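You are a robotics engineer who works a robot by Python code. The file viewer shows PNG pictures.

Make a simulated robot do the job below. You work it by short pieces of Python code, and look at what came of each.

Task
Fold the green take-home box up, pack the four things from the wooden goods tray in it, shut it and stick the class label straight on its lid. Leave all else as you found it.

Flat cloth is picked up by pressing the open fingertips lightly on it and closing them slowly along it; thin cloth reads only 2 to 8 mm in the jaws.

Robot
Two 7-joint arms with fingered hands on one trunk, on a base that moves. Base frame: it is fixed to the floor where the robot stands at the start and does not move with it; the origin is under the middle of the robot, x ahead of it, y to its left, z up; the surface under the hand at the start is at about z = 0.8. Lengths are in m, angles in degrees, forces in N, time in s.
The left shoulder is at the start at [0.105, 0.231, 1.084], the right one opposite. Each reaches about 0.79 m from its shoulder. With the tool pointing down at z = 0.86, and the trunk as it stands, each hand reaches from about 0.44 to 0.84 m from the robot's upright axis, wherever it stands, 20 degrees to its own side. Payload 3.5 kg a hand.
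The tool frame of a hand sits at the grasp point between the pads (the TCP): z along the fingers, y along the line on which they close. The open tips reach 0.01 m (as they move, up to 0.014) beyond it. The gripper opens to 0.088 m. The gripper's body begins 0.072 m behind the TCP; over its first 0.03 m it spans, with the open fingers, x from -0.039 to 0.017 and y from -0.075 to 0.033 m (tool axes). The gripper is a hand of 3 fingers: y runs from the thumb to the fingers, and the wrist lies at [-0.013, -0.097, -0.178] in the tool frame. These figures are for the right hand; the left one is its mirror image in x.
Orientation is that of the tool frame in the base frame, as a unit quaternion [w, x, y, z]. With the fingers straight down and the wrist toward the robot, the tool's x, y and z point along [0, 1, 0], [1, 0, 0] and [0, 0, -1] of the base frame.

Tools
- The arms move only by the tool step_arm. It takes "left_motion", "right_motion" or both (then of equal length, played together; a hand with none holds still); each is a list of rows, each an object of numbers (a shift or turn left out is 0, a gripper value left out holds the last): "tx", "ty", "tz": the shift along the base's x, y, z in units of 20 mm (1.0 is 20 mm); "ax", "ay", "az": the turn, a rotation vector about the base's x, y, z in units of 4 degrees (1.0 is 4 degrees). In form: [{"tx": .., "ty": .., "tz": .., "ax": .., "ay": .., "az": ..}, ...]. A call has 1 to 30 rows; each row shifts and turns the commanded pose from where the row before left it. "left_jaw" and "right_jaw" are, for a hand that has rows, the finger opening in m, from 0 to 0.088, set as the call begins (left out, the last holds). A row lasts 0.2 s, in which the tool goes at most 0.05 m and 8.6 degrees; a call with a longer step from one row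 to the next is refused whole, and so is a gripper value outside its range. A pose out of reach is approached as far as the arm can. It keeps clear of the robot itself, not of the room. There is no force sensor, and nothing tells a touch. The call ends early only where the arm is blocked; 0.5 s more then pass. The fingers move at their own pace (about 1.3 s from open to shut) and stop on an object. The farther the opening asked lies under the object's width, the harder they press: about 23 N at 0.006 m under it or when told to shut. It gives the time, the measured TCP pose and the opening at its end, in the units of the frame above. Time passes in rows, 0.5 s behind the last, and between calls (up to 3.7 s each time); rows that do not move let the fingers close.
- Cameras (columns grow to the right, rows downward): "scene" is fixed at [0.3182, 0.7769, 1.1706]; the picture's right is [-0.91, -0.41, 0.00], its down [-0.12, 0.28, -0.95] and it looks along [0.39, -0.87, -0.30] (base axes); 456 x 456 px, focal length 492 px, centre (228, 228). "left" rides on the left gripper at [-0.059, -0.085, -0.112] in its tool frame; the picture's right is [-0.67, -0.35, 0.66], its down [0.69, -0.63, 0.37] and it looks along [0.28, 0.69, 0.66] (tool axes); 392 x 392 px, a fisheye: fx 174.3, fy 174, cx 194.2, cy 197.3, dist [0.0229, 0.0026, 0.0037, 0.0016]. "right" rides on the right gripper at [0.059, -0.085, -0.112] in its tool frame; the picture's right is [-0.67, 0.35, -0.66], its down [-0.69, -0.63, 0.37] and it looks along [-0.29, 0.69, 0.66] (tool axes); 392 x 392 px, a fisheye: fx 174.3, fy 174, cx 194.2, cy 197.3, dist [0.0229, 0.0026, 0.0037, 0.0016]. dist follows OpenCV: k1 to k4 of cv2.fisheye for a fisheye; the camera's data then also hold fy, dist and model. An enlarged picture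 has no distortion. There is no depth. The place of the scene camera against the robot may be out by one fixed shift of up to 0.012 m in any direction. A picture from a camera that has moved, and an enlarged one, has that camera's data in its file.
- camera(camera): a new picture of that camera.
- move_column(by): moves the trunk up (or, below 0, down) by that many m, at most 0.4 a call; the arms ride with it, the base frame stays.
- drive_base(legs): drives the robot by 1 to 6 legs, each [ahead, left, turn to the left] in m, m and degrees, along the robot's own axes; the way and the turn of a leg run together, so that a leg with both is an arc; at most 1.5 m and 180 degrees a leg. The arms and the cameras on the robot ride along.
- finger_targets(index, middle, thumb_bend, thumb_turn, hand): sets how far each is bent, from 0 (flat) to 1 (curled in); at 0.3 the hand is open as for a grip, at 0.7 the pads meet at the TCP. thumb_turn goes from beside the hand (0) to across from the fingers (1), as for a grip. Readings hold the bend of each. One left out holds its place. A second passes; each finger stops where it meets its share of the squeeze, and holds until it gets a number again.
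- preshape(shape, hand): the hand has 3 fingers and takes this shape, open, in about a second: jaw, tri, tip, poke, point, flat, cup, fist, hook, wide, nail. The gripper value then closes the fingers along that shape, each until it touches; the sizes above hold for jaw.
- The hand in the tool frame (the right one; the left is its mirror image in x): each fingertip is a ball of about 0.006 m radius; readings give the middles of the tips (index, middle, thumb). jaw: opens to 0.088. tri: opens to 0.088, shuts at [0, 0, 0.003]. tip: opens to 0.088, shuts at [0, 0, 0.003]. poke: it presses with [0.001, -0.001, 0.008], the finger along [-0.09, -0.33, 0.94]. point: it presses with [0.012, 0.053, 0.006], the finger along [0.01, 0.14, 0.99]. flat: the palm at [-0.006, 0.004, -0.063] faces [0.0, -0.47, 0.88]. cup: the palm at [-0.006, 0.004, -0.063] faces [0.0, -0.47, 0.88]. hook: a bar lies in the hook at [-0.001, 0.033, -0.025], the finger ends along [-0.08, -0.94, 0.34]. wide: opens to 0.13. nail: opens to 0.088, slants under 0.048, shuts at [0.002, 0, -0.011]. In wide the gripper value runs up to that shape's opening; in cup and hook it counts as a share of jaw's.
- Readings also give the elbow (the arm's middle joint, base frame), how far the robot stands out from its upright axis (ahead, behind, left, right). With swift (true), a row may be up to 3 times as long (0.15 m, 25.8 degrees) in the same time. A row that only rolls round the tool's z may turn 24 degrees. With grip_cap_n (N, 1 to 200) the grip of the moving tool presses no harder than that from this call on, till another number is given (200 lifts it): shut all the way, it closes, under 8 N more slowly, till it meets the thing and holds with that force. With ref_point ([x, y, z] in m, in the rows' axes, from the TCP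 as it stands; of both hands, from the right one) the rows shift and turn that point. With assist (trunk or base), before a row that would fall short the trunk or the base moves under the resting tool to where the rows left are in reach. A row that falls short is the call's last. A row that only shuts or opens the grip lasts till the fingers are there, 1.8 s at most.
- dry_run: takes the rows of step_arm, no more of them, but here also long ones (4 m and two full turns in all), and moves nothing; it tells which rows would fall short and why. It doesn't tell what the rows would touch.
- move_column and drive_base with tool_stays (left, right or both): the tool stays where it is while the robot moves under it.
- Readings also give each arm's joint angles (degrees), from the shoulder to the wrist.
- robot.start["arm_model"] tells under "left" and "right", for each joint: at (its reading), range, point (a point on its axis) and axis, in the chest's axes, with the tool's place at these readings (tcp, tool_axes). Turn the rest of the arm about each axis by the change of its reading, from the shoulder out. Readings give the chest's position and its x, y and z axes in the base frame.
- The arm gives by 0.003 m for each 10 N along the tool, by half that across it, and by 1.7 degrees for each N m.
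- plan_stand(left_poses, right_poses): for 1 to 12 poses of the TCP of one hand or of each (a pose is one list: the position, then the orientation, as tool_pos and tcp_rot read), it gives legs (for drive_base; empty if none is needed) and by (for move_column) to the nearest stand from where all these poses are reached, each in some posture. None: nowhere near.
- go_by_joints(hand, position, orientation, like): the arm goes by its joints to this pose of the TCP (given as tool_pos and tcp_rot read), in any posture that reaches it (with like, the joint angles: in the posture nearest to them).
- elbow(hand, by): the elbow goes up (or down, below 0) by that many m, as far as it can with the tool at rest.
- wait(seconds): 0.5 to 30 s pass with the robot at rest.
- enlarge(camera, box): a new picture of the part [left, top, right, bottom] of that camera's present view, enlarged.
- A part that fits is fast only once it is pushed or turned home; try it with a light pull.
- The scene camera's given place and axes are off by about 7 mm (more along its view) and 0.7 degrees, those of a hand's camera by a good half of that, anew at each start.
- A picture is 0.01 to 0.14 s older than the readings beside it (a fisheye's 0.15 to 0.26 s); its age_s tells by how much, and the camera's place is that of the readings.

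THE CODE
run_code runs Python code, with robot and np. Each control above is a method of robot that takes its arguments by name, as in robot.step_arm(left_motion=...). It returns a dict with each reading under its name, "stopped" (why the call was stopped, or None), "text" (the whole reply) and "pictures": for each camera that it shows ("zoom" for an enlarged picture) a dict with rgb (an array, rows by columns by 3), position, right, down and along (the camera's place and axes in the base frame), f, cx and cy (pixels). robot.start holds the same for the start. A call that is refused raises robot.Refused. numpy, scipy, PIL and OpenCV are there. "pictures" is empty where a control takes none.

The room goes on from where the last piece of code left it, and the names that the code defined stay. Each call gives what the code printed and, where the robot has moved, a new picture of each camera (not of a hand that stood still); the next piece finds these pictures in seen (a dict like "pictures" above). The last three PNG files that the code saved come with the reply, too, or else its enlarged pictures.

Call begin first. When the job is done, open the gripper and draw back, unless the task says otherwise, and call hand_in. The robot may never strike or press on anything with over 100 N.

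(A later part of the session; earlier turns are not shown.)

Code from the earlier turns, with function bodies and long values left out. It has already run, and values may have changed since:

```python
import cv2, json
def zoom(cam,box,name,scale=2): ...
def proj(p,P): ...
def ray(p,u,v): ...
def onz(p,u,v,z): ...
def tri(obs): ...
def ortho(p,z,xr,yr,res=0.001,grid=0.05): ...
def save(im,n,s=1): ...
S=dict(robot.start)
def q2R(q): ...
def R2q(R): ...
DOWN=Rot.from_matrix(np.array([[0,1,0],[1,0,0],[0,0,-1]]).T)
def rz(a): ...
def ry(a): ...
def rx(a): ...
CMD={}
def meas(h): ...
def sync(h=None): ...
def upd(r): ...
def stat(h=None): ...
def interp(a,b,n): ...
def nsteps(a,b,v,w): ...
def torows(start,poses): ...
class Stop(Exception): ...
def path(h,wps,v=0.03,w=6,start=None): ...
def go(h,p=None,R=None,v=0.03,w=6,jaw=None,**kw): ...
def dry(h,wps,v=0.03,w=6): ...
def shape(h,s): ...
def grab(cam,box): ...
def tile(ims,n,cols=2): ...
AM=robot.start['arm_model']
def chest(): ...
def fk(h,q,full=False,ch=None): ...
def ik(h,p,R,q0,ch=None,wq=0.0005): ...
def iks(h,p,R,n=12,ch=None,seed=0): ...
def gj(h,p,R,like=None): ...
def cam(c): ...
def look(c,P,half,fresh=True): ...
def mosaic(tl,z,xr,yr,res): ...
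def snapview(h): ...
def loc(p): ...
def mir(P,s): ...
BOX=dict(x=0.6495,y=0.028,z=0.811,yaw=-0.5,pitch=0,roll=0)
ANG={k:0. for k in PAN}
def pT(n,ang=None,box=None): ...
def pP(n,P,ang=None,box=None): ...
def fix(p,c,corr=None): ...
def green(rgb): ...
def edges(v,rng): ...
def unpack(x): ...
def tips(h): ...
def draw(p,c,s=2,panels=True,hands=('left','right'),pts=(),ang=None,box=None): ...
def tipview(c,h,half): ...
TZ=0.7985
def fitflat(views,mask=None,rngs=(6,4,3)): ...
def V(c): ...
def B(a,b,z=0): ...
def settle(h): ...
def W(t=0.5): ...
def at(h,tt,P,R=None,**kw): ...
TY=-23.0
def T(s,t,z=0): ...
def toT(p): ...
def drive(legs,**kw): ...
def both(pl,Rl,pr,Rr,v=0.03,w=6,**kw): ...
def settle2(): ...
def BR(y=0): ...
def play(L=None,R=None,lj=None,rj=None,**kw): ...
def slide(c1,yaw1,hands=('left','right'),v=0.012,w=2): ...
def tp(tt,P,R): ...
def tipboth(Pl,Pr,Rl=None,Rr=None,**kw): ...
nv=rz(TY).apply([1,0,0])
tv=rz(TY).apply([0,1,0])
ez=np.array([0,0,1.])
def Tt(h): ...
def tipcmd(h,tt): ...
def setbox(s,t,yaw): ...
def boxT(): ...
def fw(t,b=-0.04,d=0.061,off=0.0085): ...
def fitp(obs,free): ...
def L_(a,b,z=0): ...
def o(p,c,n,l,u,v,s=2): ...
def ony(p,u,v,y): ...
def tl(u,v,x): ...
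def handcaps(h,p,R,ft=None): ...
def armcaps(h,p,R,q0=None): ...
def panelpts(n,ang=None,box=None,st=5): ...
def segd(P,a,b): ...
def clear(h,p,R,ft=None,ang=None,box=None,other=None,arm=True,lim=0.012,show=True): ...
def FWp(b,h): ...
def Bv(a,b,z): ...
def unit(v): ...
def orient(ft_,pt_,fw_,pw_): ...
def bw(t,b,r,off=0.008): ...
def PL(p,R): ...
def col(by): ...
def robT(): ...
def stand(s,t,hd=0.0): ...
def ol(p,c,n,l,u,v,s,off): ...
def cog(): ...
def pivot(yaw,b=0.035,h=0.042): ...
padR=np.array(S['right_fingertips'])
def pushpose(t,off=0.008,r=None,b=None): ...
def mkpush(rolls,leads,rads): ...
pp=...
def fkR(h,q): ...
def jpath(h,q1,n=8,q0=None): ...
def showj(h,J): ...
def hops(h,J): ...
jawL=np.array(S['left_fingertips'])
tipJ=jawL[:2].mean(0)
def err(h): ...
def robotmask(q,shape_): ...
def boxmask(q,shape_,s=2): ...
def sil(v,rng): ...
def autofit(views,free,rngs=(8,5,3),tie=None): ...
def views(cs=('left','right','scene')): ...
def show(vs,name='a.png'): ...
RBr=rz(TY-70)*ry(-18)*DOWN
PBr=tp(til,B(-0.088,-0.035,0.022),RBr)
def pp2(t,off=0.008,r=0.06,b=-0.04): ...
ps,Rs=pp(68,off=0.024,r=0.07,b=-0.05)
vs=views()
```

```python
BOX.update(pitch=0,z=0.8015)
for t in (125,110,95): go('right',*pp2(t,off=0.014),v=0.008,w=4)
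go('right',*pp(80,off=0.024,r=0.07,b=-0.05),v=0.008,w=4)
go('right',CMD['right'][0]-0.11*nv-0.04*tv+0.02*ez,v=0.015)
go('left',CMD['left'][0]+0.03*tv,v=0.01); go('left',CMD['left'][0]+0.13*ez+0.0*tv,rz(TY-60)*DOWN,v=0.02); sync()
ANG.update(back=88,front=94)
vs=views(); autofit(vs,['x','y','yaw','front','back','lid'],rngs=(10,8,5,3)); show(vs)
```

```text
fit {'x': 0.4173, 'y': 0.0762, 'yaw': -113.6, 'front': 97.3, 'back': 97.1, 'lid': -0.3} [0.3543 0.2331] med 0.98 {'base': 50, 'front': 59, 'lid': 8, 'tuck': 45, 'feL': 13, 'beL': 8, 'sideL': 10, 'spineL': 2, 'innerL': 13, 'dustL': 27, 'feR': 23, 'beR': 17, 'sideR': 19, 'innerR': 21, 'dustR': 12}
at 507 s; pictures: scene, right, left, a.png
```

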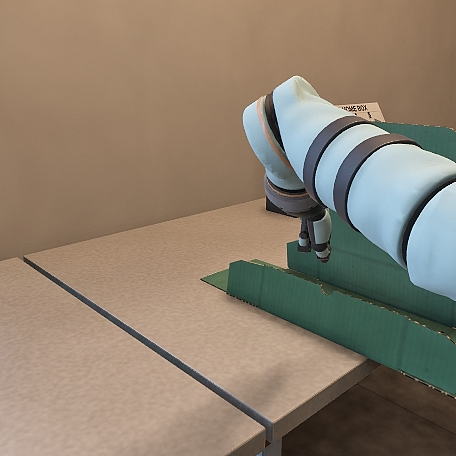

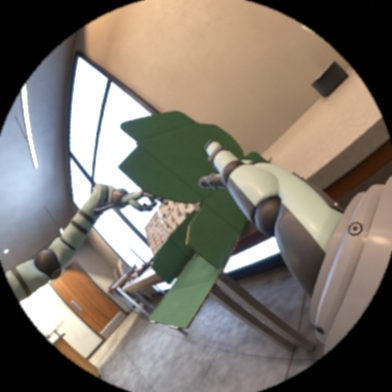

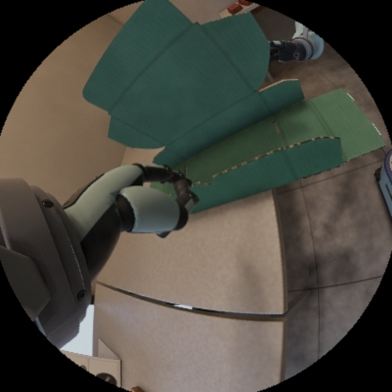

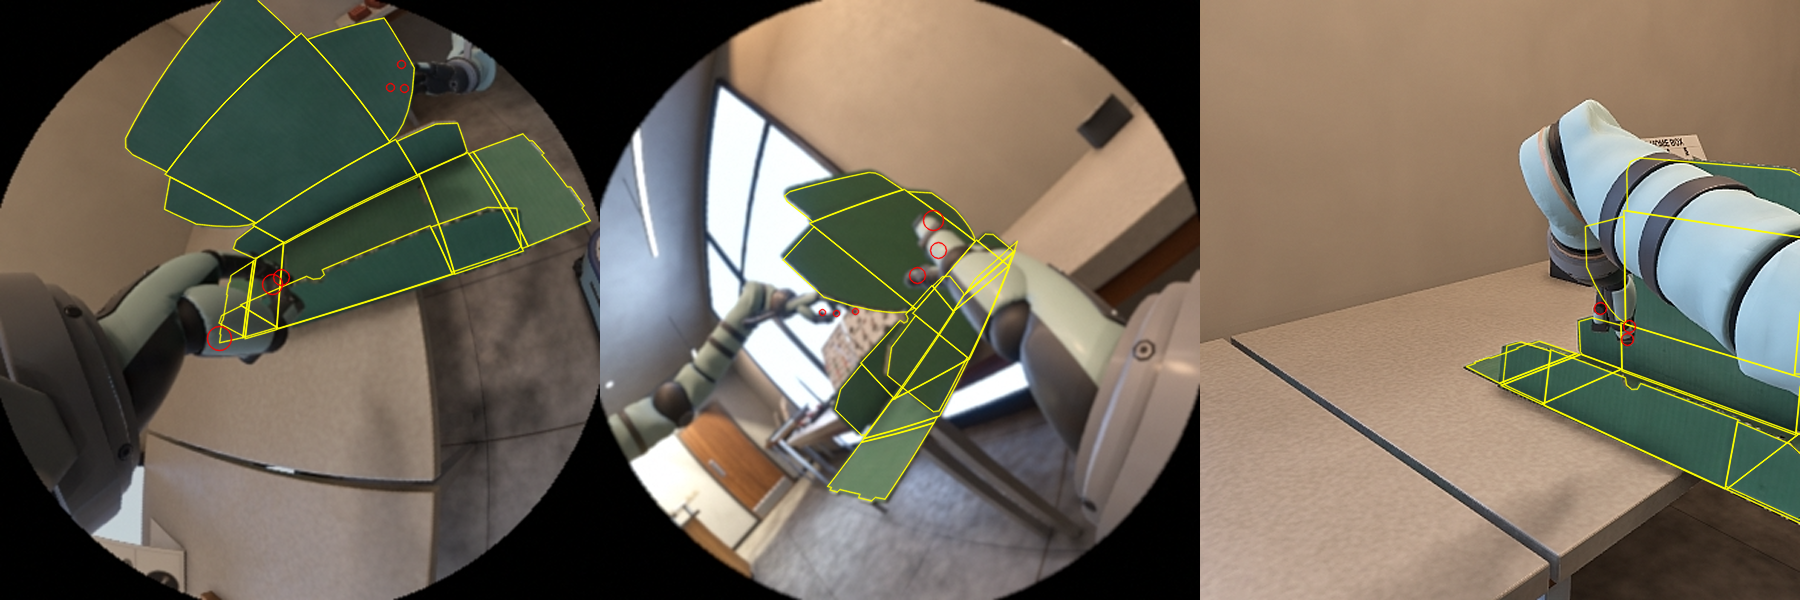

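```python
stat('right')
Rt=rz(TY+5)*ry(-20)*DOWN; Pt=T(0.08,-0.05,0.17)
qt,e=ik('right',Pt,Rt,np.array([45,60,-20,120,65,-85,75.])); print(np.round(qt),e)
go('right',CMD['right'][0]-0.08*nv-0.12*tv+0.08*ez); sync()
J=jpath('right',qt,8); showj('right',J)
```

```text
right pos [0.1606 0.0391 0.8718] err mm [0. 0. 0.] rot err [0. 0. 0.] open 0.0286 fingers q [50.1, 62.4, -69.9, 99.4, -105.5, -52.4, -76.7]
[ 29.  84.  -0. 143.  75. -85.  85.] 0.3017346648527324
[38, 92, -57, 121, -79, -69, -45] tcp [ 0.09 -0.05  0.23] wr [-0.03 -0.16  0.11] el [-0.22 -0.31  0.26] right ik 0.00  []
[37, 91, -49, 124, -57, -71, -27] tcp [ 0.13 -0.09  0.27] wr [-0.02 -0.14  0.14] el [-0.22 -0.31  0.26] right ik 0.00  []
[36, 90, -41, 128, -35, -74, -8] tcp [ 0.15 -0.14  0.28] wr [-0.02 -0.12  0.17] el [-0.22 -0.31  0.26] right ik 0.00  []
[34, 89, -33, 131, -13, -76, 11] tcp [ 0.16 -0.16  0.26] wr [-0.02 -0.11  0.2 ] el [-0.22 -0.31  0.25] right ik 0.00  []
[33, 88, -25, 134, 9, -78, 29] tcp [ 0.17 -0.17  0.23] wr [-0.03 -0.1   0.23] el [-0.22 -0.31  0.25] right ik 0.00  []
[32, 87, -16, 137, 31, -80, 48] tcp [ 0.15 -0.14  0.2 ] wr [-0.04 -0.09  0.26] el [-0.22 -0.31  0.25] right ik 0.00  []
[30, 86, -8, 140, 53, -83, 66] tcp [ 0.12 -0.1   0.18] wr [-0.05 -0.08  0.28] el [-0.22 -0.31  0.24] right ik 0.00  []
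[29, 84, 0, 143, 75, -85, 85] tcp [ 0.08 -0.05  0.17] wr [-0.07 -0.08  0.31] el [-0.22 -0.31  0.24] right ik 0.00  []
at 508 s; pictures: scene, right
```

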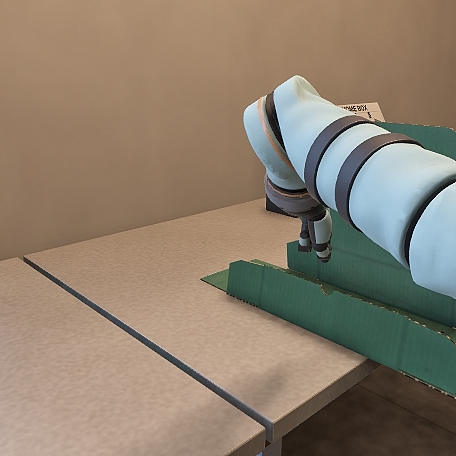

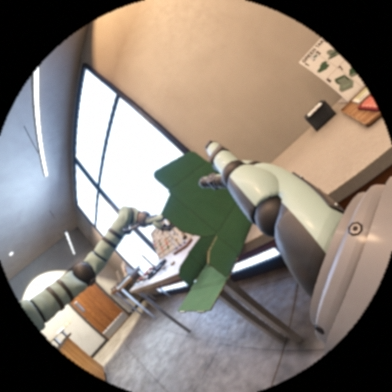

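```python
def follow(h,J):
    wps=[(P,R) for q,P,R in J]; r=dry(h,wps)
    if 'every row is in reach' not in r['text']: raise Stop('reach')
    P=path(h,wps,0.03,7); play(**{('L' if h=='left' else 'R'):P}); sync(h); stat(h)
Pt=T(0.16,-0.08,0.12)
qt,e=ik('right',Pt,Rt,np.array([45,60,-20,120,65,-85,75.])); print(np.round(qt),e)
follow('right',jpath('right',qt,8))
shape('right','point'); shape('left','jaw'); W(0.5); sync(); ptR=np.array(S['right_fingertips']); tir=ptR[0]
def earpt(n,phi,r=0.056,h=0.036,off=0.0085):
    sg=1 if n[-1]=='L' else -1; a=(78.4+h*1000)*(1 if n[0]=='b' else -1)
    return pP(n,(a,sg*(119.2+r*1000),-1.5-off*1000),dict(ANG,**{n:phi}))
RH=rz(TY-70)*ry(2)*DOWN; PH=tp(tipJ,B(0.02,0.025,0.005),RH)
dry('left',[(PH+0.1*ez,RH),(PH,RH)]); CL_=clear('left',PH,RH,jawL,lim=0.03)
RF=rz(TY+10)*ry(-18)*DOWN; RBk=rz(TY-12)*ry(-18)*DOWN
for n,R in (('feR',RF),('beR',RBk)):
    for phi in (0,30,60,90,130): print(n,phi,end=' '); clear('right',tp(tir,earpt(n,phi),R),R,ptR,dict(ANG,**{n:phi}),other=CL_,lim=0.01)
```

```text
[ 32.  69.  -8. 126.  62. -78.  67.] 3.954512336576538e-05
every row is in reach
right fingertips at the last pose, as now bent (base frame): [[0.183, -0.148, 0.958], [0.175, -0.149, 0.936], [0.157, -0.115, 0.972]]
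right pos [ 0.1163 -0.1372  0.9162] err mm [0. 0. 0.] rot err [0. 0. 0.] open 0.0286 fingers q [30.9, 58.3, -0.5, 126.6, 65.0, -88.6, 61.5]
right point [0.26, 0.97, 1.0, 0.62] [[0.0119, 0.053, 0.0008], [-0.01, -0.0061, -0.0441], [0.0155, 0.0273, -0.0228]] 0.0
left jaw [0.3, 0.33, 0.32, 0.96] [[-0.0046, 0.0485, 0.0024], [0.0098, 0.0454, 0.0042], [-0.0023, -0.0465, 0.003]] 0.0833
left hand would fall short: row 1, 2 (row 1: the arm is stretched; short by 0.084 m and 5.0 degrees; the last pose is in reach with the trunk moved by -0.1 m; with assist the robot looks for a place from which the rows are in reach)
left fingertips at the last pose, as now bent (base frame): [[0.426, 0.039, 0.803], [0.441, 0.038, 0.802], [0.435, 0.138, 0.808]]
left ik 3.76 [96, 14, -73, 11, 136, -65, -46] [(-5, 'idx2', 'base'), (-4, 'mid2', 'base'), (-2, 'idx2', 'table'), (-2, 'mid2', 'table'), (-1, 'th2', 'base'), (2, 'th2', 'table'), (7, 'th1', 'front'), (11, 'th2', 'front'), (17, 'flange', 'front')]
feR 0 right ik 0.00 [59, 10, -52, 103, 31, -110, 95] [(0, 'idx2', 'feR'), (4, 'idx1', 'feR'), (6, 'th2', 'feR')]
feR 30 right ik 0.00 [56, 13, -49, 108, 30, -109, 92] [(1, 'idx2', 'feR'), (8, 'idx1', 'feR')]
feR 60 right ik 0.00 [55, 17, -47, 108, 31, -104, 88] [(1, 'idx2', 'feR')]
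feR 90 right ik 0.00 [57, 20, -46, 104, 31, -98, 86] [(1, 'idx2', 'feR')]
feR 130 right ik 0.00 [62, 19, -46, 95, 31, -91, 83] [(1, 'idx2', 'feR'), (9, 'idx1', 'feR')]
beR 0 right ik 0.00 [40, 10, -35, 118, 20, -125, 93] [(1, 'idx2', 'beR'), (1, 'th2', 'beR'), (8, 'idx1', 'beR')]
beR 30 right ik 0.00 [43, 7, -38, 114, 19, -126, 96] [(1, 'idx2', 'beR')]
beR 60 right ik 0.00 [49, 8, -41, 107, 23, -125, 102] [(1, 'idx2', 'beR')]
beR 90 right ik 0.00 [55, 9, -43, 100, 26, -122, 105] [(1, 'idx2', 'beR')]
beR 130 right ik 0.00 [58, 10, -40, 93, 24, -113, 99] [(1, 'idx2', 'beR'), (7, 'idx1', 'beR')]
at 520 s; pictures: scene, right, left
```

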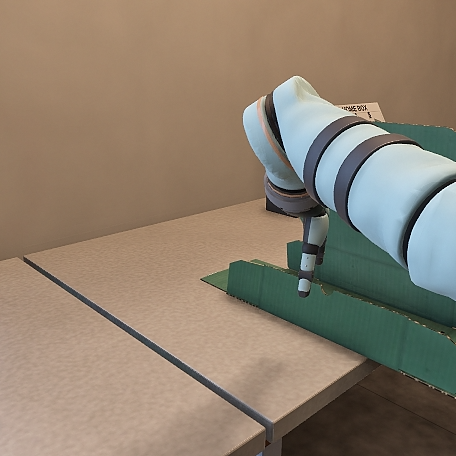

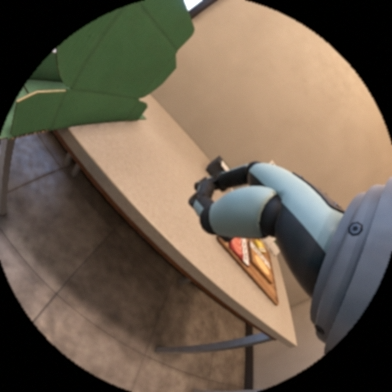

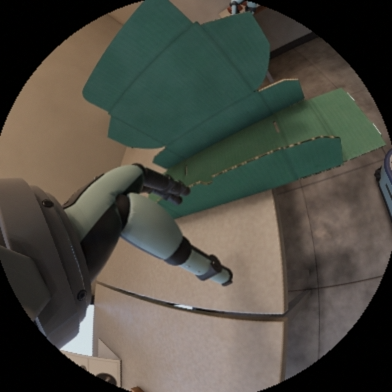

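```python
stand(-0.30,0.25)
play(L=[CMD['left']]*5,lj=0.05); jawL=np.array(S['left_fingertips']); tipJ=jawL[:2].mean(0)
RH=rz(TY-62)*ry(0)*DOWN
def hold(h,a,b,R,tt,z=0.005):
    go(h,tp(tt,B(a,b,0.11),R),R); go(h,tp(tt,B(a,b,0.03),R),v=0.015); settle(h); go(h,tp(tt,B(a,b,z),R),v=0.006); print('hold',h,err(h),np.round(tips(h)[:,2]-TZ,4))
clear('left',tp(tipJ,B(0.025,0.035,0.005),RH),RH,jawL,lim=0.02)
hold('left',0.025,0.035,RH,tipJ)
ANG['front']=95
n='feR'; R=RF; P=earpt(n,-8,off=0.014)
go('right',tp(tir,T(0.10,0.0,0.13),R),R); go('right',tp(tir,P+0.07*ez-0.05*nv,R)); settle('right'); at('right',tir,P-0.04*nv,v=0.015); at('right',tir,P,v=0.012)
for phi in (0,20,40,60,80,100,115,130):
    at('right',tir,earpt(n,phi),v=0.008)
print(err('right'),S['right_fingertips'][0])
ANG[n]=125; vs=views(); show(vs)
```

```text
None [-0.1737, 0.3467, -23.2]
robot T (array([-0.295,  0.251]), -0.2)
left ik 0.00 [88, 22, -61, 47, 106, -63, -11] [(-5, 'idx2', 'base'), (-4, 'mid2', 'base'), (-4, 'th2', 'base'), (-2, 'idx2', 'table'), (-1, 'mid2', 'table'), (-1, 'th2', 'table'), (17, 'flange', 'front')]
hold left [-0.2 -0.5  4.9] [0.0096 0.0104 0.0109]
STOPPED: None ['right hand out of reach, approached as far as the arm can: row 4 (row 4: joint 4 at its end (1 is at the shoulder); short by 0.018 m and 0.0 degrees)']
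left pos [0.435  0.0664 0.8124] err mm [ 0.  -2.5  5.9] rot err [-0.1  0.1 -0.3] open 0.0407 jaw q [88.3, 23.1, -60.0, 47.8, 105.8, -64.2, -9.7]
right pos [ 0.1309 -0.0931  0.9165] err mm [ 87.9 -54.3   1.6] rot err [-0.4 -0.9 -2.8] open 0.0 point q [6.1, 101.7, 2.6, 144.2, 52.0, -58.2, 92.0]
Traceback (most recent call last):
  File "code83", line 11, in <module>
    go('right',tp(tir,T(0.10,0.0,0.13),R),R); go('right',tp(tir,P+0.07*ez-0.05*nv,R)); settle('right'); at('right',tir,P-0.04*nv,v=0.015); at('right',tir,P,v=0.012)
    ~~^^^^^^^^^^^^^^^^^^^^^^^^^^^^^^^^^^^^^^
  File "code5", line 62, in go
    return play(L=P,lj=jaw,**kw) if h=='left' else play(R=P,rj=jaw,**kw)
                                                   ~~~~^^^^^^^^^^^^^^^^^
  File "code31", line 18, in play
    raise Stop(r['stopped'])
Stop: None
at 532 s; pictures: scene, right, left
```

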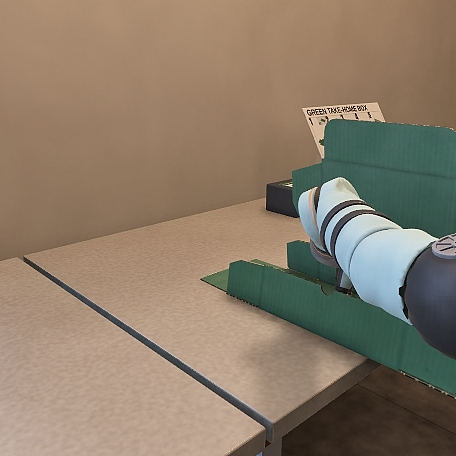

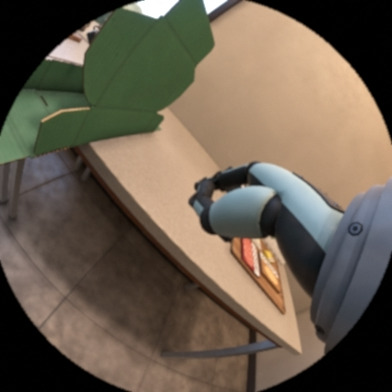

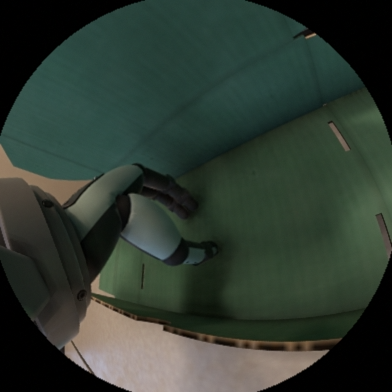

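```python
def chest_at(s,t,hd,dz=0.0):
    tilt=np.interp(dz,[-0.08,0,0.3],[22.2,14.3,0]); fw_=np.interp(dz,[-0.08,0,0.3],[0.084,0.048,0]); z=1.066+dz*1.1
    Rz=rz(TY+hd); c=T(s,t)+Rz.apply([fw_,0,0]); c[2]=z
    return c,(Rz*ry(tilt)).as_matrix()
QN=np.array([70,50,-40,100,80,-90,60.])
def margin(h,poses,ch):
    rg=np.array(AM[h]['range']); m=99; q=QN.copy(); worst=None
    for i,(p,R) in enumerate(poses):
        q,e=ik(h,p,R,q,ch); mg=np.minimum(q-rg[:,0],rg[:,1]-q); mg[3]=min(q[3]-22,144-q[3])*1.5
        mm=mg.min() if e<0.1 else -e*10
        if mm<m: m=mm; worst=(i,int(np.argmin(mg))+1)
    return round(m),worst
def stands(Lp,Rp,cands):
    for c in cands:
        ch=chest_at(*c); print(c,'L',margin('left',Lp,ch) if Lp else '','R',margin('right',Rp,ch) if Rp else '')
Lp=[CMD['left'],(CMD['left'][0]+0.11*ez,CMD['left'][1])]
Rp=[(tp(tir,T(0.13,0.05,0.12),RF),RF),(tp(tir,T(0.12,0.2,0.10),RF),RF)]+[(tp(tir,earpt(n,phi),R),R) for n,R in (('feR',RF),('beR',RBk)) for phi in (0,130)]
stands(Lp,Rp,[(-0.36,0.25,-15),(-0.36,0.32,-15),(-0.38,0.3,-25),(-0.38,0.38,-25),(-0.33,0.35,-15),(-0.35,0.42,-30)])
```

```text
(-0.36, 0.25, -15) L (41, (0, 4)) R (10, (0, 4))
(-0.36, 0.32, -15) L (21, (0, 4)) R (11, (1, 4))
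(-0.38, 0.3, -25) L (47, (0, 4)) R (29, (5, 2))
(-0.38, 0.38, -25) L (22, (0, 4)) R (28, (1, 4))
(-0.33, 0.35, -15) L (38, (0, 4)) R (2, (1, 4))
(-0.35, 0.42, -30) L (50, (0, 4)) R (26, (1, 4))
at 532 s; pictures: none, as the robot has not moved
```

```python
def stand(s,t,hd=0.0,stay=None):
    x_,y_,h_=S['robot x, y, heading']; d=rz(-h_).apply(T(s,t)-[x_,y_,0]); dh=TY+hd-h_
    legs=[]
    if abs(dh)>1.0 and (T(s,t)-[x_,y_,0])@nv>0: 
        legs.append([0,0,float(dh)]); d=rz(-dh).apply(d); dh=0
    legs.append([float(d[0]),float(d[1]),0])
    if abs(dh)>1.0: legs.append([0,0,float(dh)])
    drive(legs,**({'tool_stays':stay} if stay else {})); print('robot T',robT())
go('left',CMD['left'][0]+0.11*ez,v=0.02); go('left',CMD['left'][0]-0.08*nv+0.06*tv,v=0.02); sync()
stand(-0.38,0.32,-25,'both'); stat()
```

```text
None [-0.2244, 0.4433, -48.1]
robot T (array([-0.38,  0.32]), -25.1)
left pos [0.3875 0.1562 0.9165] err mm [0. 0. 0.] rot err [0. 0. 0.] open 0.0491 jaw q [76.9, 72.3, -52.4, 89.5, 109.8, -68.9, 15.3]
right pos [ 0.1313 -0.0928  0.9155] err mm [0. 0. 0.] rot err [0. 0. 0.] open 0.0 point q [68.5, 50.4, -40.9, 101.3, 67.7, -64.8, 46.0]
at 542 s; pictures: scene, left
```

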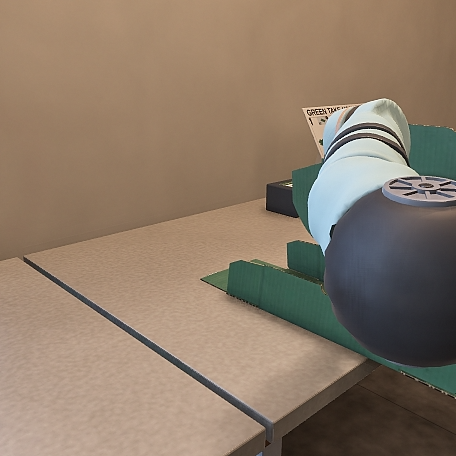

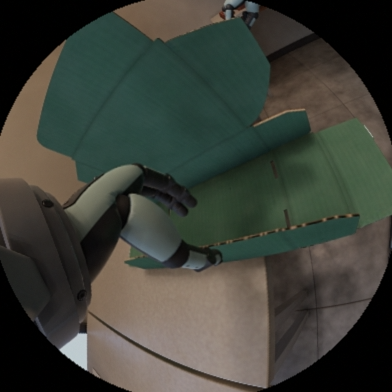

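```python
hold('left',0.025,0.035,RH,tipJ)
n='feR'; R=RF; P=earpt(n,-8,off=0.014)
wps=[(tp(tir,T(0.13,0.05,0.12),R),R),(tp(tir,T(0.12,0.2,0.11),R),R),(tp(tir,P+0.07*ez-0.05*nv,R),R)]
dry('right',wps+[(tp(tir,earpt(n,phi),R),R) for phi in (0,60,130)])
play(R=path('right',wps)); settle('right'); at('right',tir,P-0.04*nv,v=0.015); at('right',tir,P,v=0.012)
play(R=path('right',[(tp(tir,earpt(n,phi),R),R) for phi in (0,20,40,60,80,100,115,130)],v=0.008))
print(err('right'),S['right_fingertips'][0])
ANG[n]=125; vs=views(); show(vs)
```

```text
hold left [-2.6 -0.3  6.1] [0.0104 0.0113 0.0118]
every row is in reach
right fingertips at the last pose, as now bent (base frame): [[0.345, 0.136, 0.832], [0.273, 0.133, 0.862], [0.316, 0.147, 0.848]]
[1.5 1.6 0.4] [0.0109, 0.0532, 0.0005]
at 560 s; pictures: scene, right, left, a.png
```

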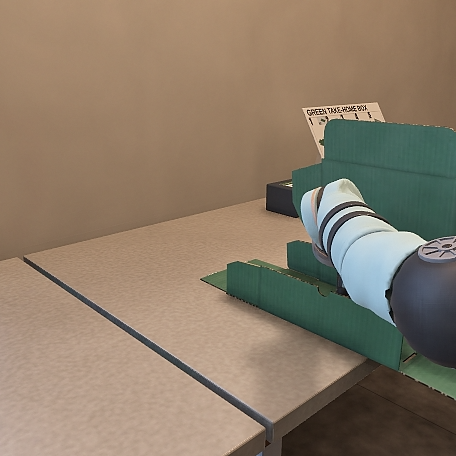

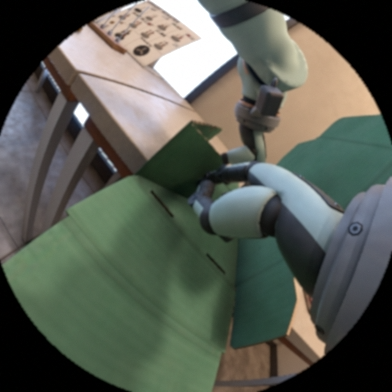

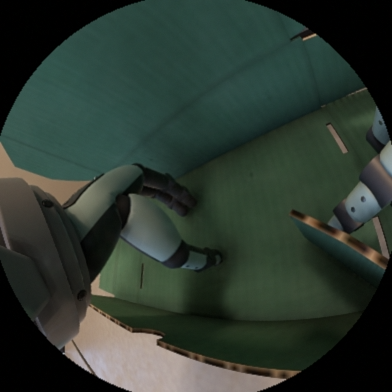

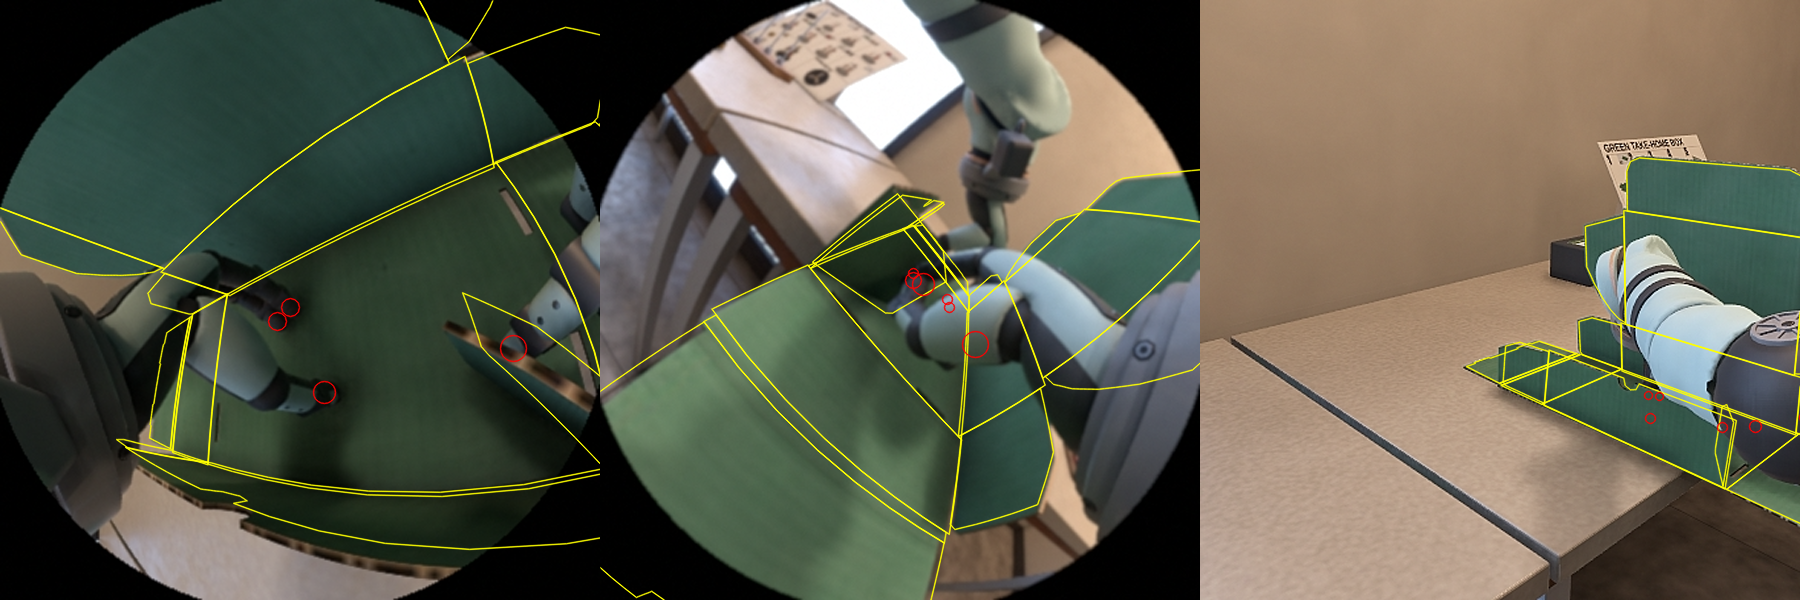

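```python
ANG['front']=90
play(R=path('right',[(tp(tir,earpt(n,phi,off=0.012),R),R) for phi in (115,100,80)],v=0.01))
at('right',tir,B(-0.01,-0.19,0.04),v=0.015)
ANG[n]=85; va=V('right')
n='beR'; R=RBk; P=earpt(n,-8,off=0.014)
wps=[(tp(tir,B(0.0,-0.235,0.045),RF),RF),(tp(tir,P-0.045*nv,R),R)]
for p_,R_ in path('right',wps,v=0.04): clear('right',p_,R_,ptR,lim=0.01)
play(R=path('right',wps,v=0.02)); settle('right'); at('right',tir,P,v=0.012)
def earpt(n,phi,r=0.056,h=0.036,off=0.0085,wall=None):
    sg=1 if n[-1]=='L' else -1; a=(78.4+h*1000)*(1 if n[0]=='b' else -1); A=dict(ANG,**{n:phi})
    if wall is not None: A['back' if n[0]=='b' else 'front']=wall
    return pP(n,(a,sg*(119.2+r*1000),-1.5-off*1000),A)
play(R=path('right',[(tp(tir,earpt(n,phi,wall=np.interp(phi,[0,60],[97,91])),R),R) for phi in (0,20,40,60,80,100,115,130)],v=0.008))
ANG.update(beR=128,back=90); vb=V('left')
play(R=path('right',[(tp(tir,earpt(n,phi,off=0.012),R),R) for phi in (115,100,80)],v=0.01))
at('right',tir,B(0.01,-0.19,0.045),v=0.015); at('right',tir,B(0.0,-0.17,0.13),RF,v=0.02)
ANG[n]=85; vs=views(); show(vs)
```

```text
right ik 0.00 [72, 24, -66, 112, 40, -87, 89] []
right ik 0.00 [70, 26, -66, 118, 41, -91, 91] []
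right ik 0.00 [68, 26, -65, 118, 41, -96, 95] []
right ik 0.00 [66, 26, -63, 118, 41, -101, 98] []
right ik 0.00 [64, 26, -61, 117, 40, -106, 101] []
right ik 0.00 [62, 25, -59, 117, 40, -110, 104] []
at 575 s; pictures: scene, right, a.png
```

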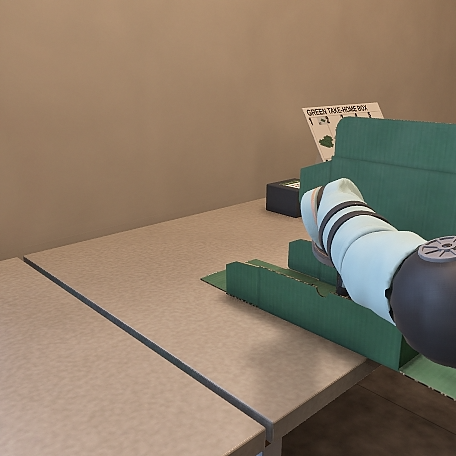

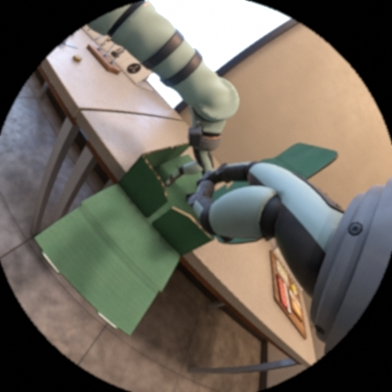

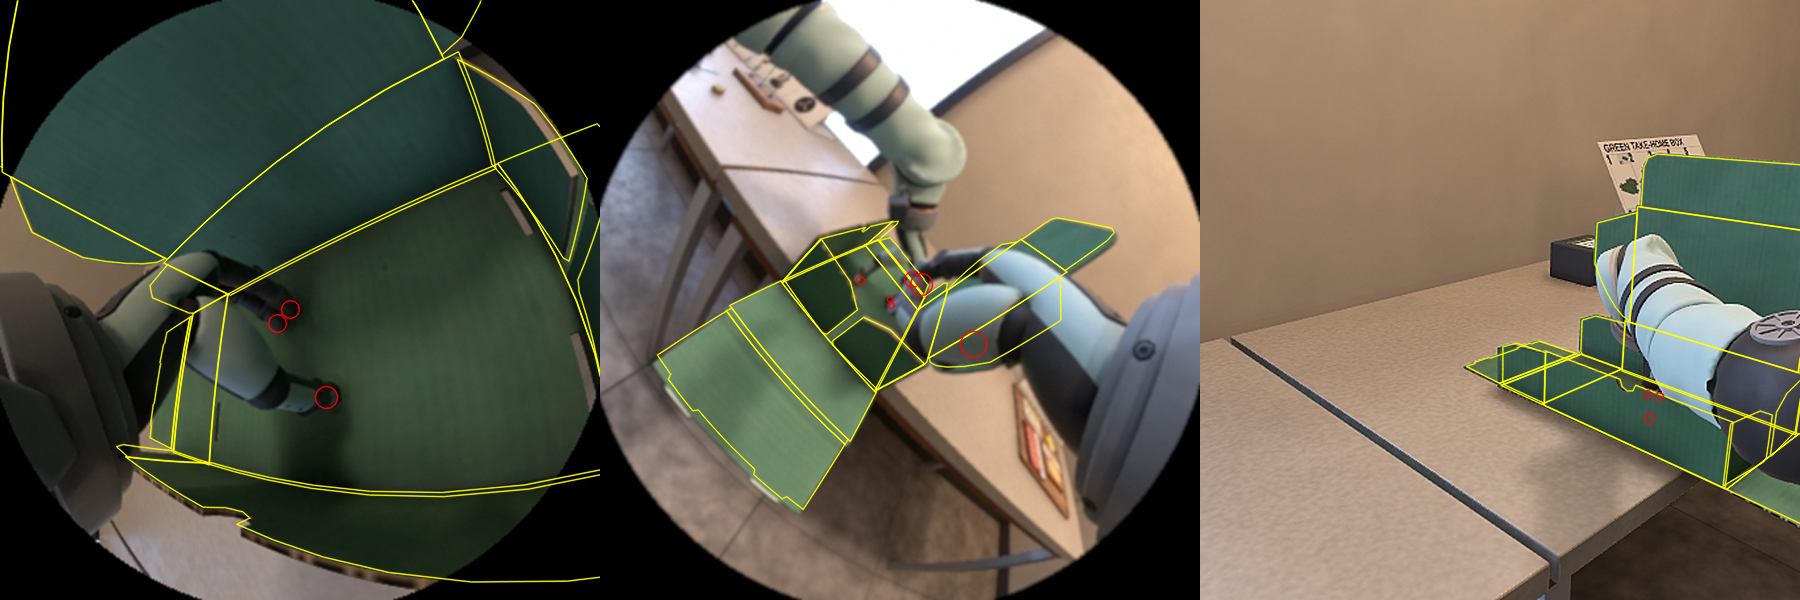

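```python
autofit(vs,['x','y','yaw','front','back','feR','beR'],rngs=(5,3))
shape('right','jaw'); W(0.7); sync('right'); print(S['right_fingertips'])
def jawtips(h,op):
    m=1 if h=='left' else -1; y=op/2+0.006
    return np.array([[-0.005*m,y,0.003],[0.009*m,y,0.003],[0,-y,0.002]])
def sang(sd,sig,rho): return dict(ANG,**{'side'+sd:sig,'spine'+sd:rho/2,'inner'+sd:rho/2})
def innerpt(sd,sig,rho,d,off=0.0075,a=-0.005):
    sg=1 if sd=='L' else -1
    return pP('inner'+sd,(a*1000,sg*(200.8+d*1000),-1.5-off*1000),sang(sd,sig,rho))
def sidepose(h,sd,sig,rho,d,pitch,op,off=0.0075):
    R=rz(BOX['yaw']+(90 if sd=='R' else -90))*ry(pitch)*DOWN; ft=jawtips(h,op)
    return tp(ft[:2].mean(0),innerpt(sd,sig,rho,d,off),R),R
PH1=[(0,0,0.052,-65,0.028),(0,0,0.052,-65,0.018),(10,9,0.052,-65,0.011),(20,18,0.052,-62,0.009),(30,27,0.051,-60,0.0075),(42,36,0.05,-56,0.0075),(58,38,0.05,-52,0.0075),(74,38,0.05,-46,0.0075),(90,38,0.05,-40,0.0075),(90,55,0.05,-35,0.0075),(90,72,0.05,-30,0.0075),(90,90,0.05,-26,0.0075)]
CL_=handcaps('left',*meas('left'))
wps=[sidepose('right','R',s_,r_,d_,p_,0.088,o_) for s_,r_,d_,p_,o_ in PH1]
for w_,k in zip(wps,PH1): print(k[:2],np.round(toT(w_[0]),3),end=' '); clear('right',*w_,jawtips('right',0.088),sang('R',k[0],k[1]),other=CL_,lim=0.01)
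pre=[(wps[0][0]-0.05*nv+0.13*ez,wps[0][1]),(wps[0][0]-0.05*nv,wps[0][1])]
dry('right',pre+wps)
```

```text
fit {'x': 0.4192, 'y': 0.0752, 'yaw': -113.6, 'front': 90.4, 'back': 88.9, 'feR': 83.7, 'beR': 92.7} [0.3565 0.233 ] med 0.53 {'base': 24, 'front': 43, 'back': 7, 'lid': 1, 'tuck': 51, 'feL': 13, 'beL': 8, 'sideL': 9, 'spineL': 1, 'innerL': 17, 'dustL': 17, 'feR': 6, 'beR': 6, 'sideR': 15, 'innerR': 13}
right jaw [0.3, 0.33, 0.33, 0.96] [[0.0053, 0.0507, 0.0015], [-0.0097, 0.0462, 0.0039], [0.0002, -0.0455, 0.003]] 0.0822
[[0.0053, 0.0507, 0.0015], [-0.0102, 0.0498, 0.0026], [-0.0004, -0.05, 0.0008]]
(0, 0) [ 0.08   0.243 -0.071] right ik 0.00 [51, 12, -90, 84, -46, -89, 138] [(8, 'mid2', 'innerR'), (9, 'mid1', 'innerR')]
(0, 0) [ 0.08   0.243 -0.061] right ik 0.00 [51, 12, -89, 87, -44, -89, 136] [(-1, 'mid2', 'innerR'), (2, 'idx2', 'innerR'), (4, 'mid1', 'innerR'), (7, 'idx1', 'innerR')]
(10, 9) [ 0.08   0.243 -0.022] right ik 0.00 [54, 15, -88, 95, -39, -91, 130] [(0, 'mid2', 'innerR'), (3, 'idx2', 'innerR'), (9, 'mid1', 'innerR')]
(20, 18) [0.088 0.243 0.012] right ik 0.00 [64, 16, -91, 102, -24, -98, 130] [(1, 'idx2', 'innerR'), (1, 'mid2', 'innerR')]
(30, 27) [0.106 0.243 0.039] right ik 0.00 [64, 16, -84, 104, -21, -93, 122] [(-1, 'idx2', 'innerR'), (0, 'mid2', 'innerR')]
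(42, 36) [0.129 0.242 0.063] right ik 0.00 [69, 16, -80, 104, -11, -92, 118] [(-1, 'idx2', 'innerR'), (0, 'mid2', 'innerR')]
(58, 38) [0.16  0.242 0.082] right ik 0.00 [73, 15, -76, 101, -3, -88, 113] [(-1, 'idx2', 'innerR'), (0, 'mid2', 'innerR')]
(74, 38) [0.19  0.242 0.093] right ik 0.00 [77, 14, -70, 96, 6, -83, 106] [(-1, 'idx2', 'innerR'), (0, 'mid2', 'innerR')]
(90, 38) [0.222 0.241 0.094] right ik 0.00 [81, 11, -67, 87, 14, -77, 100] [(-1, 'idx2', 'innerR'), (0, 'mid2', 'innerR')]
(90, 55) [0.232 0.241 0.089] right ik 0.00 [82, 10, -66, 83, 20, -76, 96] [(-1, 'idx2', 'innerR'), (0, 'mid2', 'innerR')]
(90, 72) [0.239 0.241 0.08 ] right ik 0.00 [84, 9, -64, 79, 26, -75, 91] [(-1, 'idx2', 'innerR'), (0, 'mid2', 'innerR')]
(90, 90) [0.243 0.241 0.067] right ik 0.00 [85, 7, -64, 75, 31, -73, 88] [(-1, 'idx2', 'innerR'), (0, 'mid2', 'innerR')]
every row is in reach
right fingertips at the last pose, as now bent (base frame): [[0.362, 0.113, 0.886], [0.356, 0.099, 0.885], [0.277, 0.145, 0.843]]
at 577 s; pictures: scene, right
```

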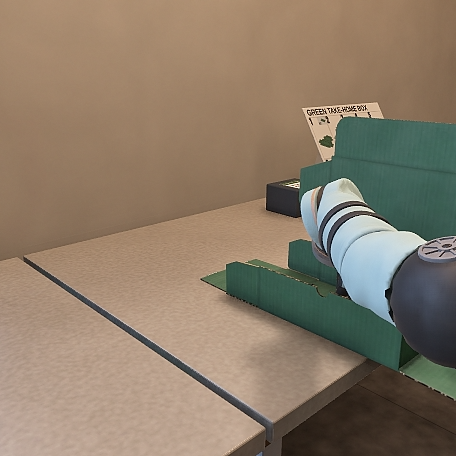

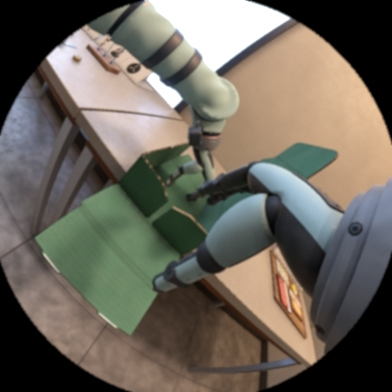

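```python
def chk(h,wps,ft=None,ang=None,other=None,lim=0.006,v=0.025,arm=False):
    import io,contextlib
    for p_,R_ in path(h,wps,v=v,w=12):
        f=io.StringIO()
        with contextlib.redirect_stdout(f): clear(h,p_,R_,ft,ang,other=other,arm=arm,lim=lim)
        if not f.getvalue().strip().endswith('[]'): print(np.round(toT(p_),3),f.getvalue().strip())
pre=[(wps[0][0]-0.05*nv+0.16*ez,wps[0][1]),(wps[0][0]-0.05*nv,wps[0][1])]
chk('right',pre+wps[:1],other=CL_)
play(R=path('right',pre,v=0.025),rj=0.088); settle('right')
go('right',*wps[0],v=0.012)
play(R=path('right',wps[1:6],v=0.008,w=3)); print(err('right'),S['right_fingertips'][:2],err('left'))
ANG.update(sang('R',42,36)); va=V('right'); ia=draw(va,'right',1.5)
play(R=path('right',wps[6:9],v=0.008,w=3)); print(err('right'),S['right_fingertips'][:2],err('left'))
ANG.update(sang('R',90,38)); vs=views(); tile([ia]+[draw(v,v['cam'],588/v['rgb'].shape[0]) for v in vs[:2]],'a.png',3)
```

```text
[-0.8 -1.8 -0.4] [[0.0054, 0.0492, 0.0023], [-0.0089, 0.0486, 0.0038]] [-3.2 -0.7  6.1]
[-6.8  2.2  4.8] [[0.005, 0.0468, 0.0035], [-0.0093, 0.0461, 0.0038]] [-0.8  0.7  6. ]
at 591 s; pictures: scene, right, a.png
```

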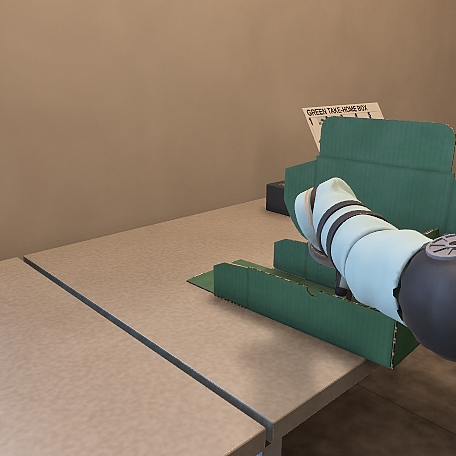

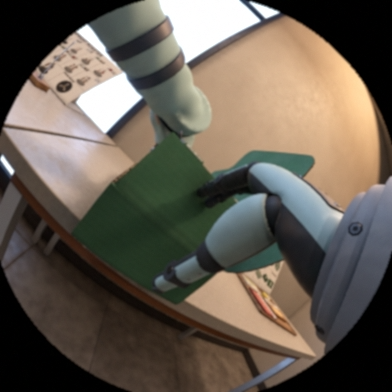

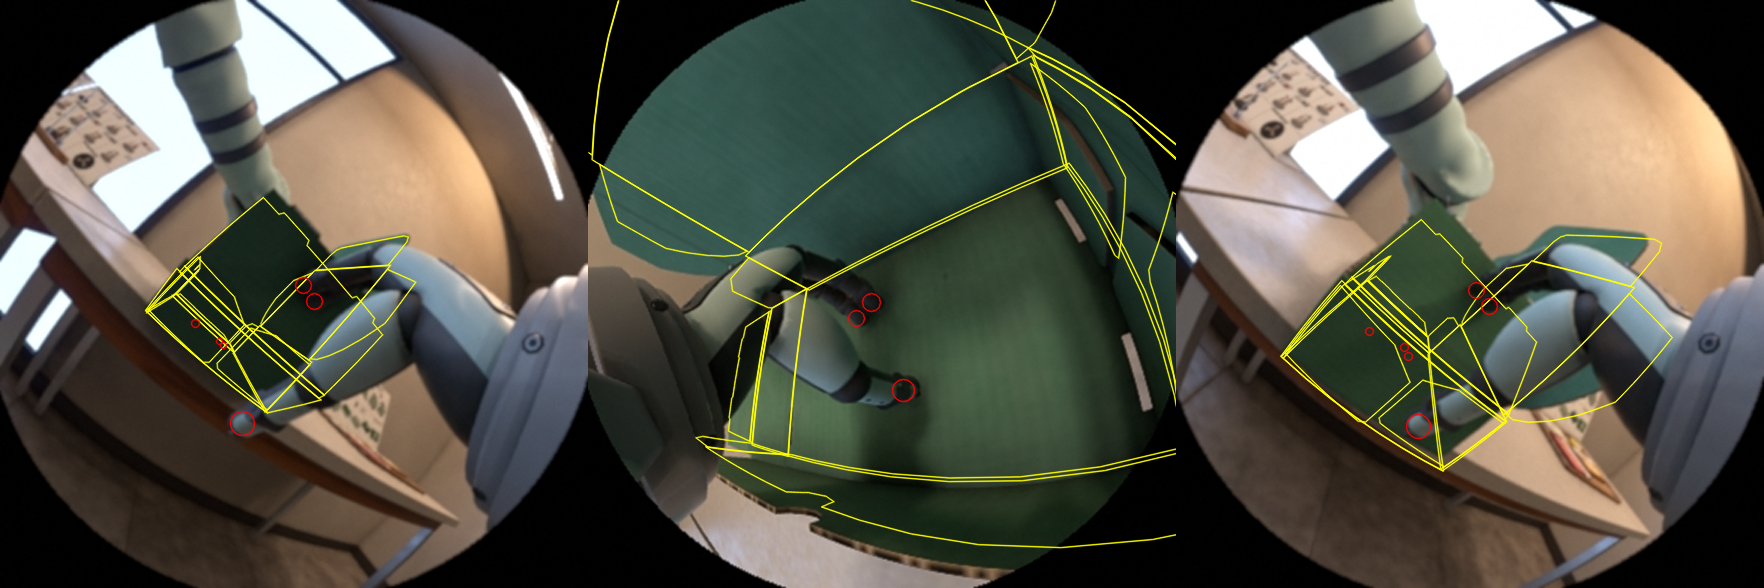

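```python
BOX['x']+=0.02*nv[0]; BOX['y']+=0.02*nv[1]
autofit(vs[2:],['x','y','yaw','front','back'],rngs=(8,5,3))
ims=[np.clip(255*(cv2.resize(v['rgb'],(900,900),interpolation=cv2.INTER_CUBIC)/255.)**0.65,0,255).astype(np.uint8) for v in vs[:2]]
tile(ims,'a.png'); show(vs,'b.png')
```

```text
fit {'x': 0.4337, 'y': 0.0767, 'yaw': -109.9, 'front': 85.2, 'back': 90.1} [0.3692 0.2401] med 0.45 {'base': 25, 'front': 25, 'lid': 1, 'tuck': 26, 'feL': 13, 'beL': 10, 'sideL': 9, 'spineL': 1, 'innerL': 15, 'dustL': 14}
at 591 s; pictures: a.png, b.png
```

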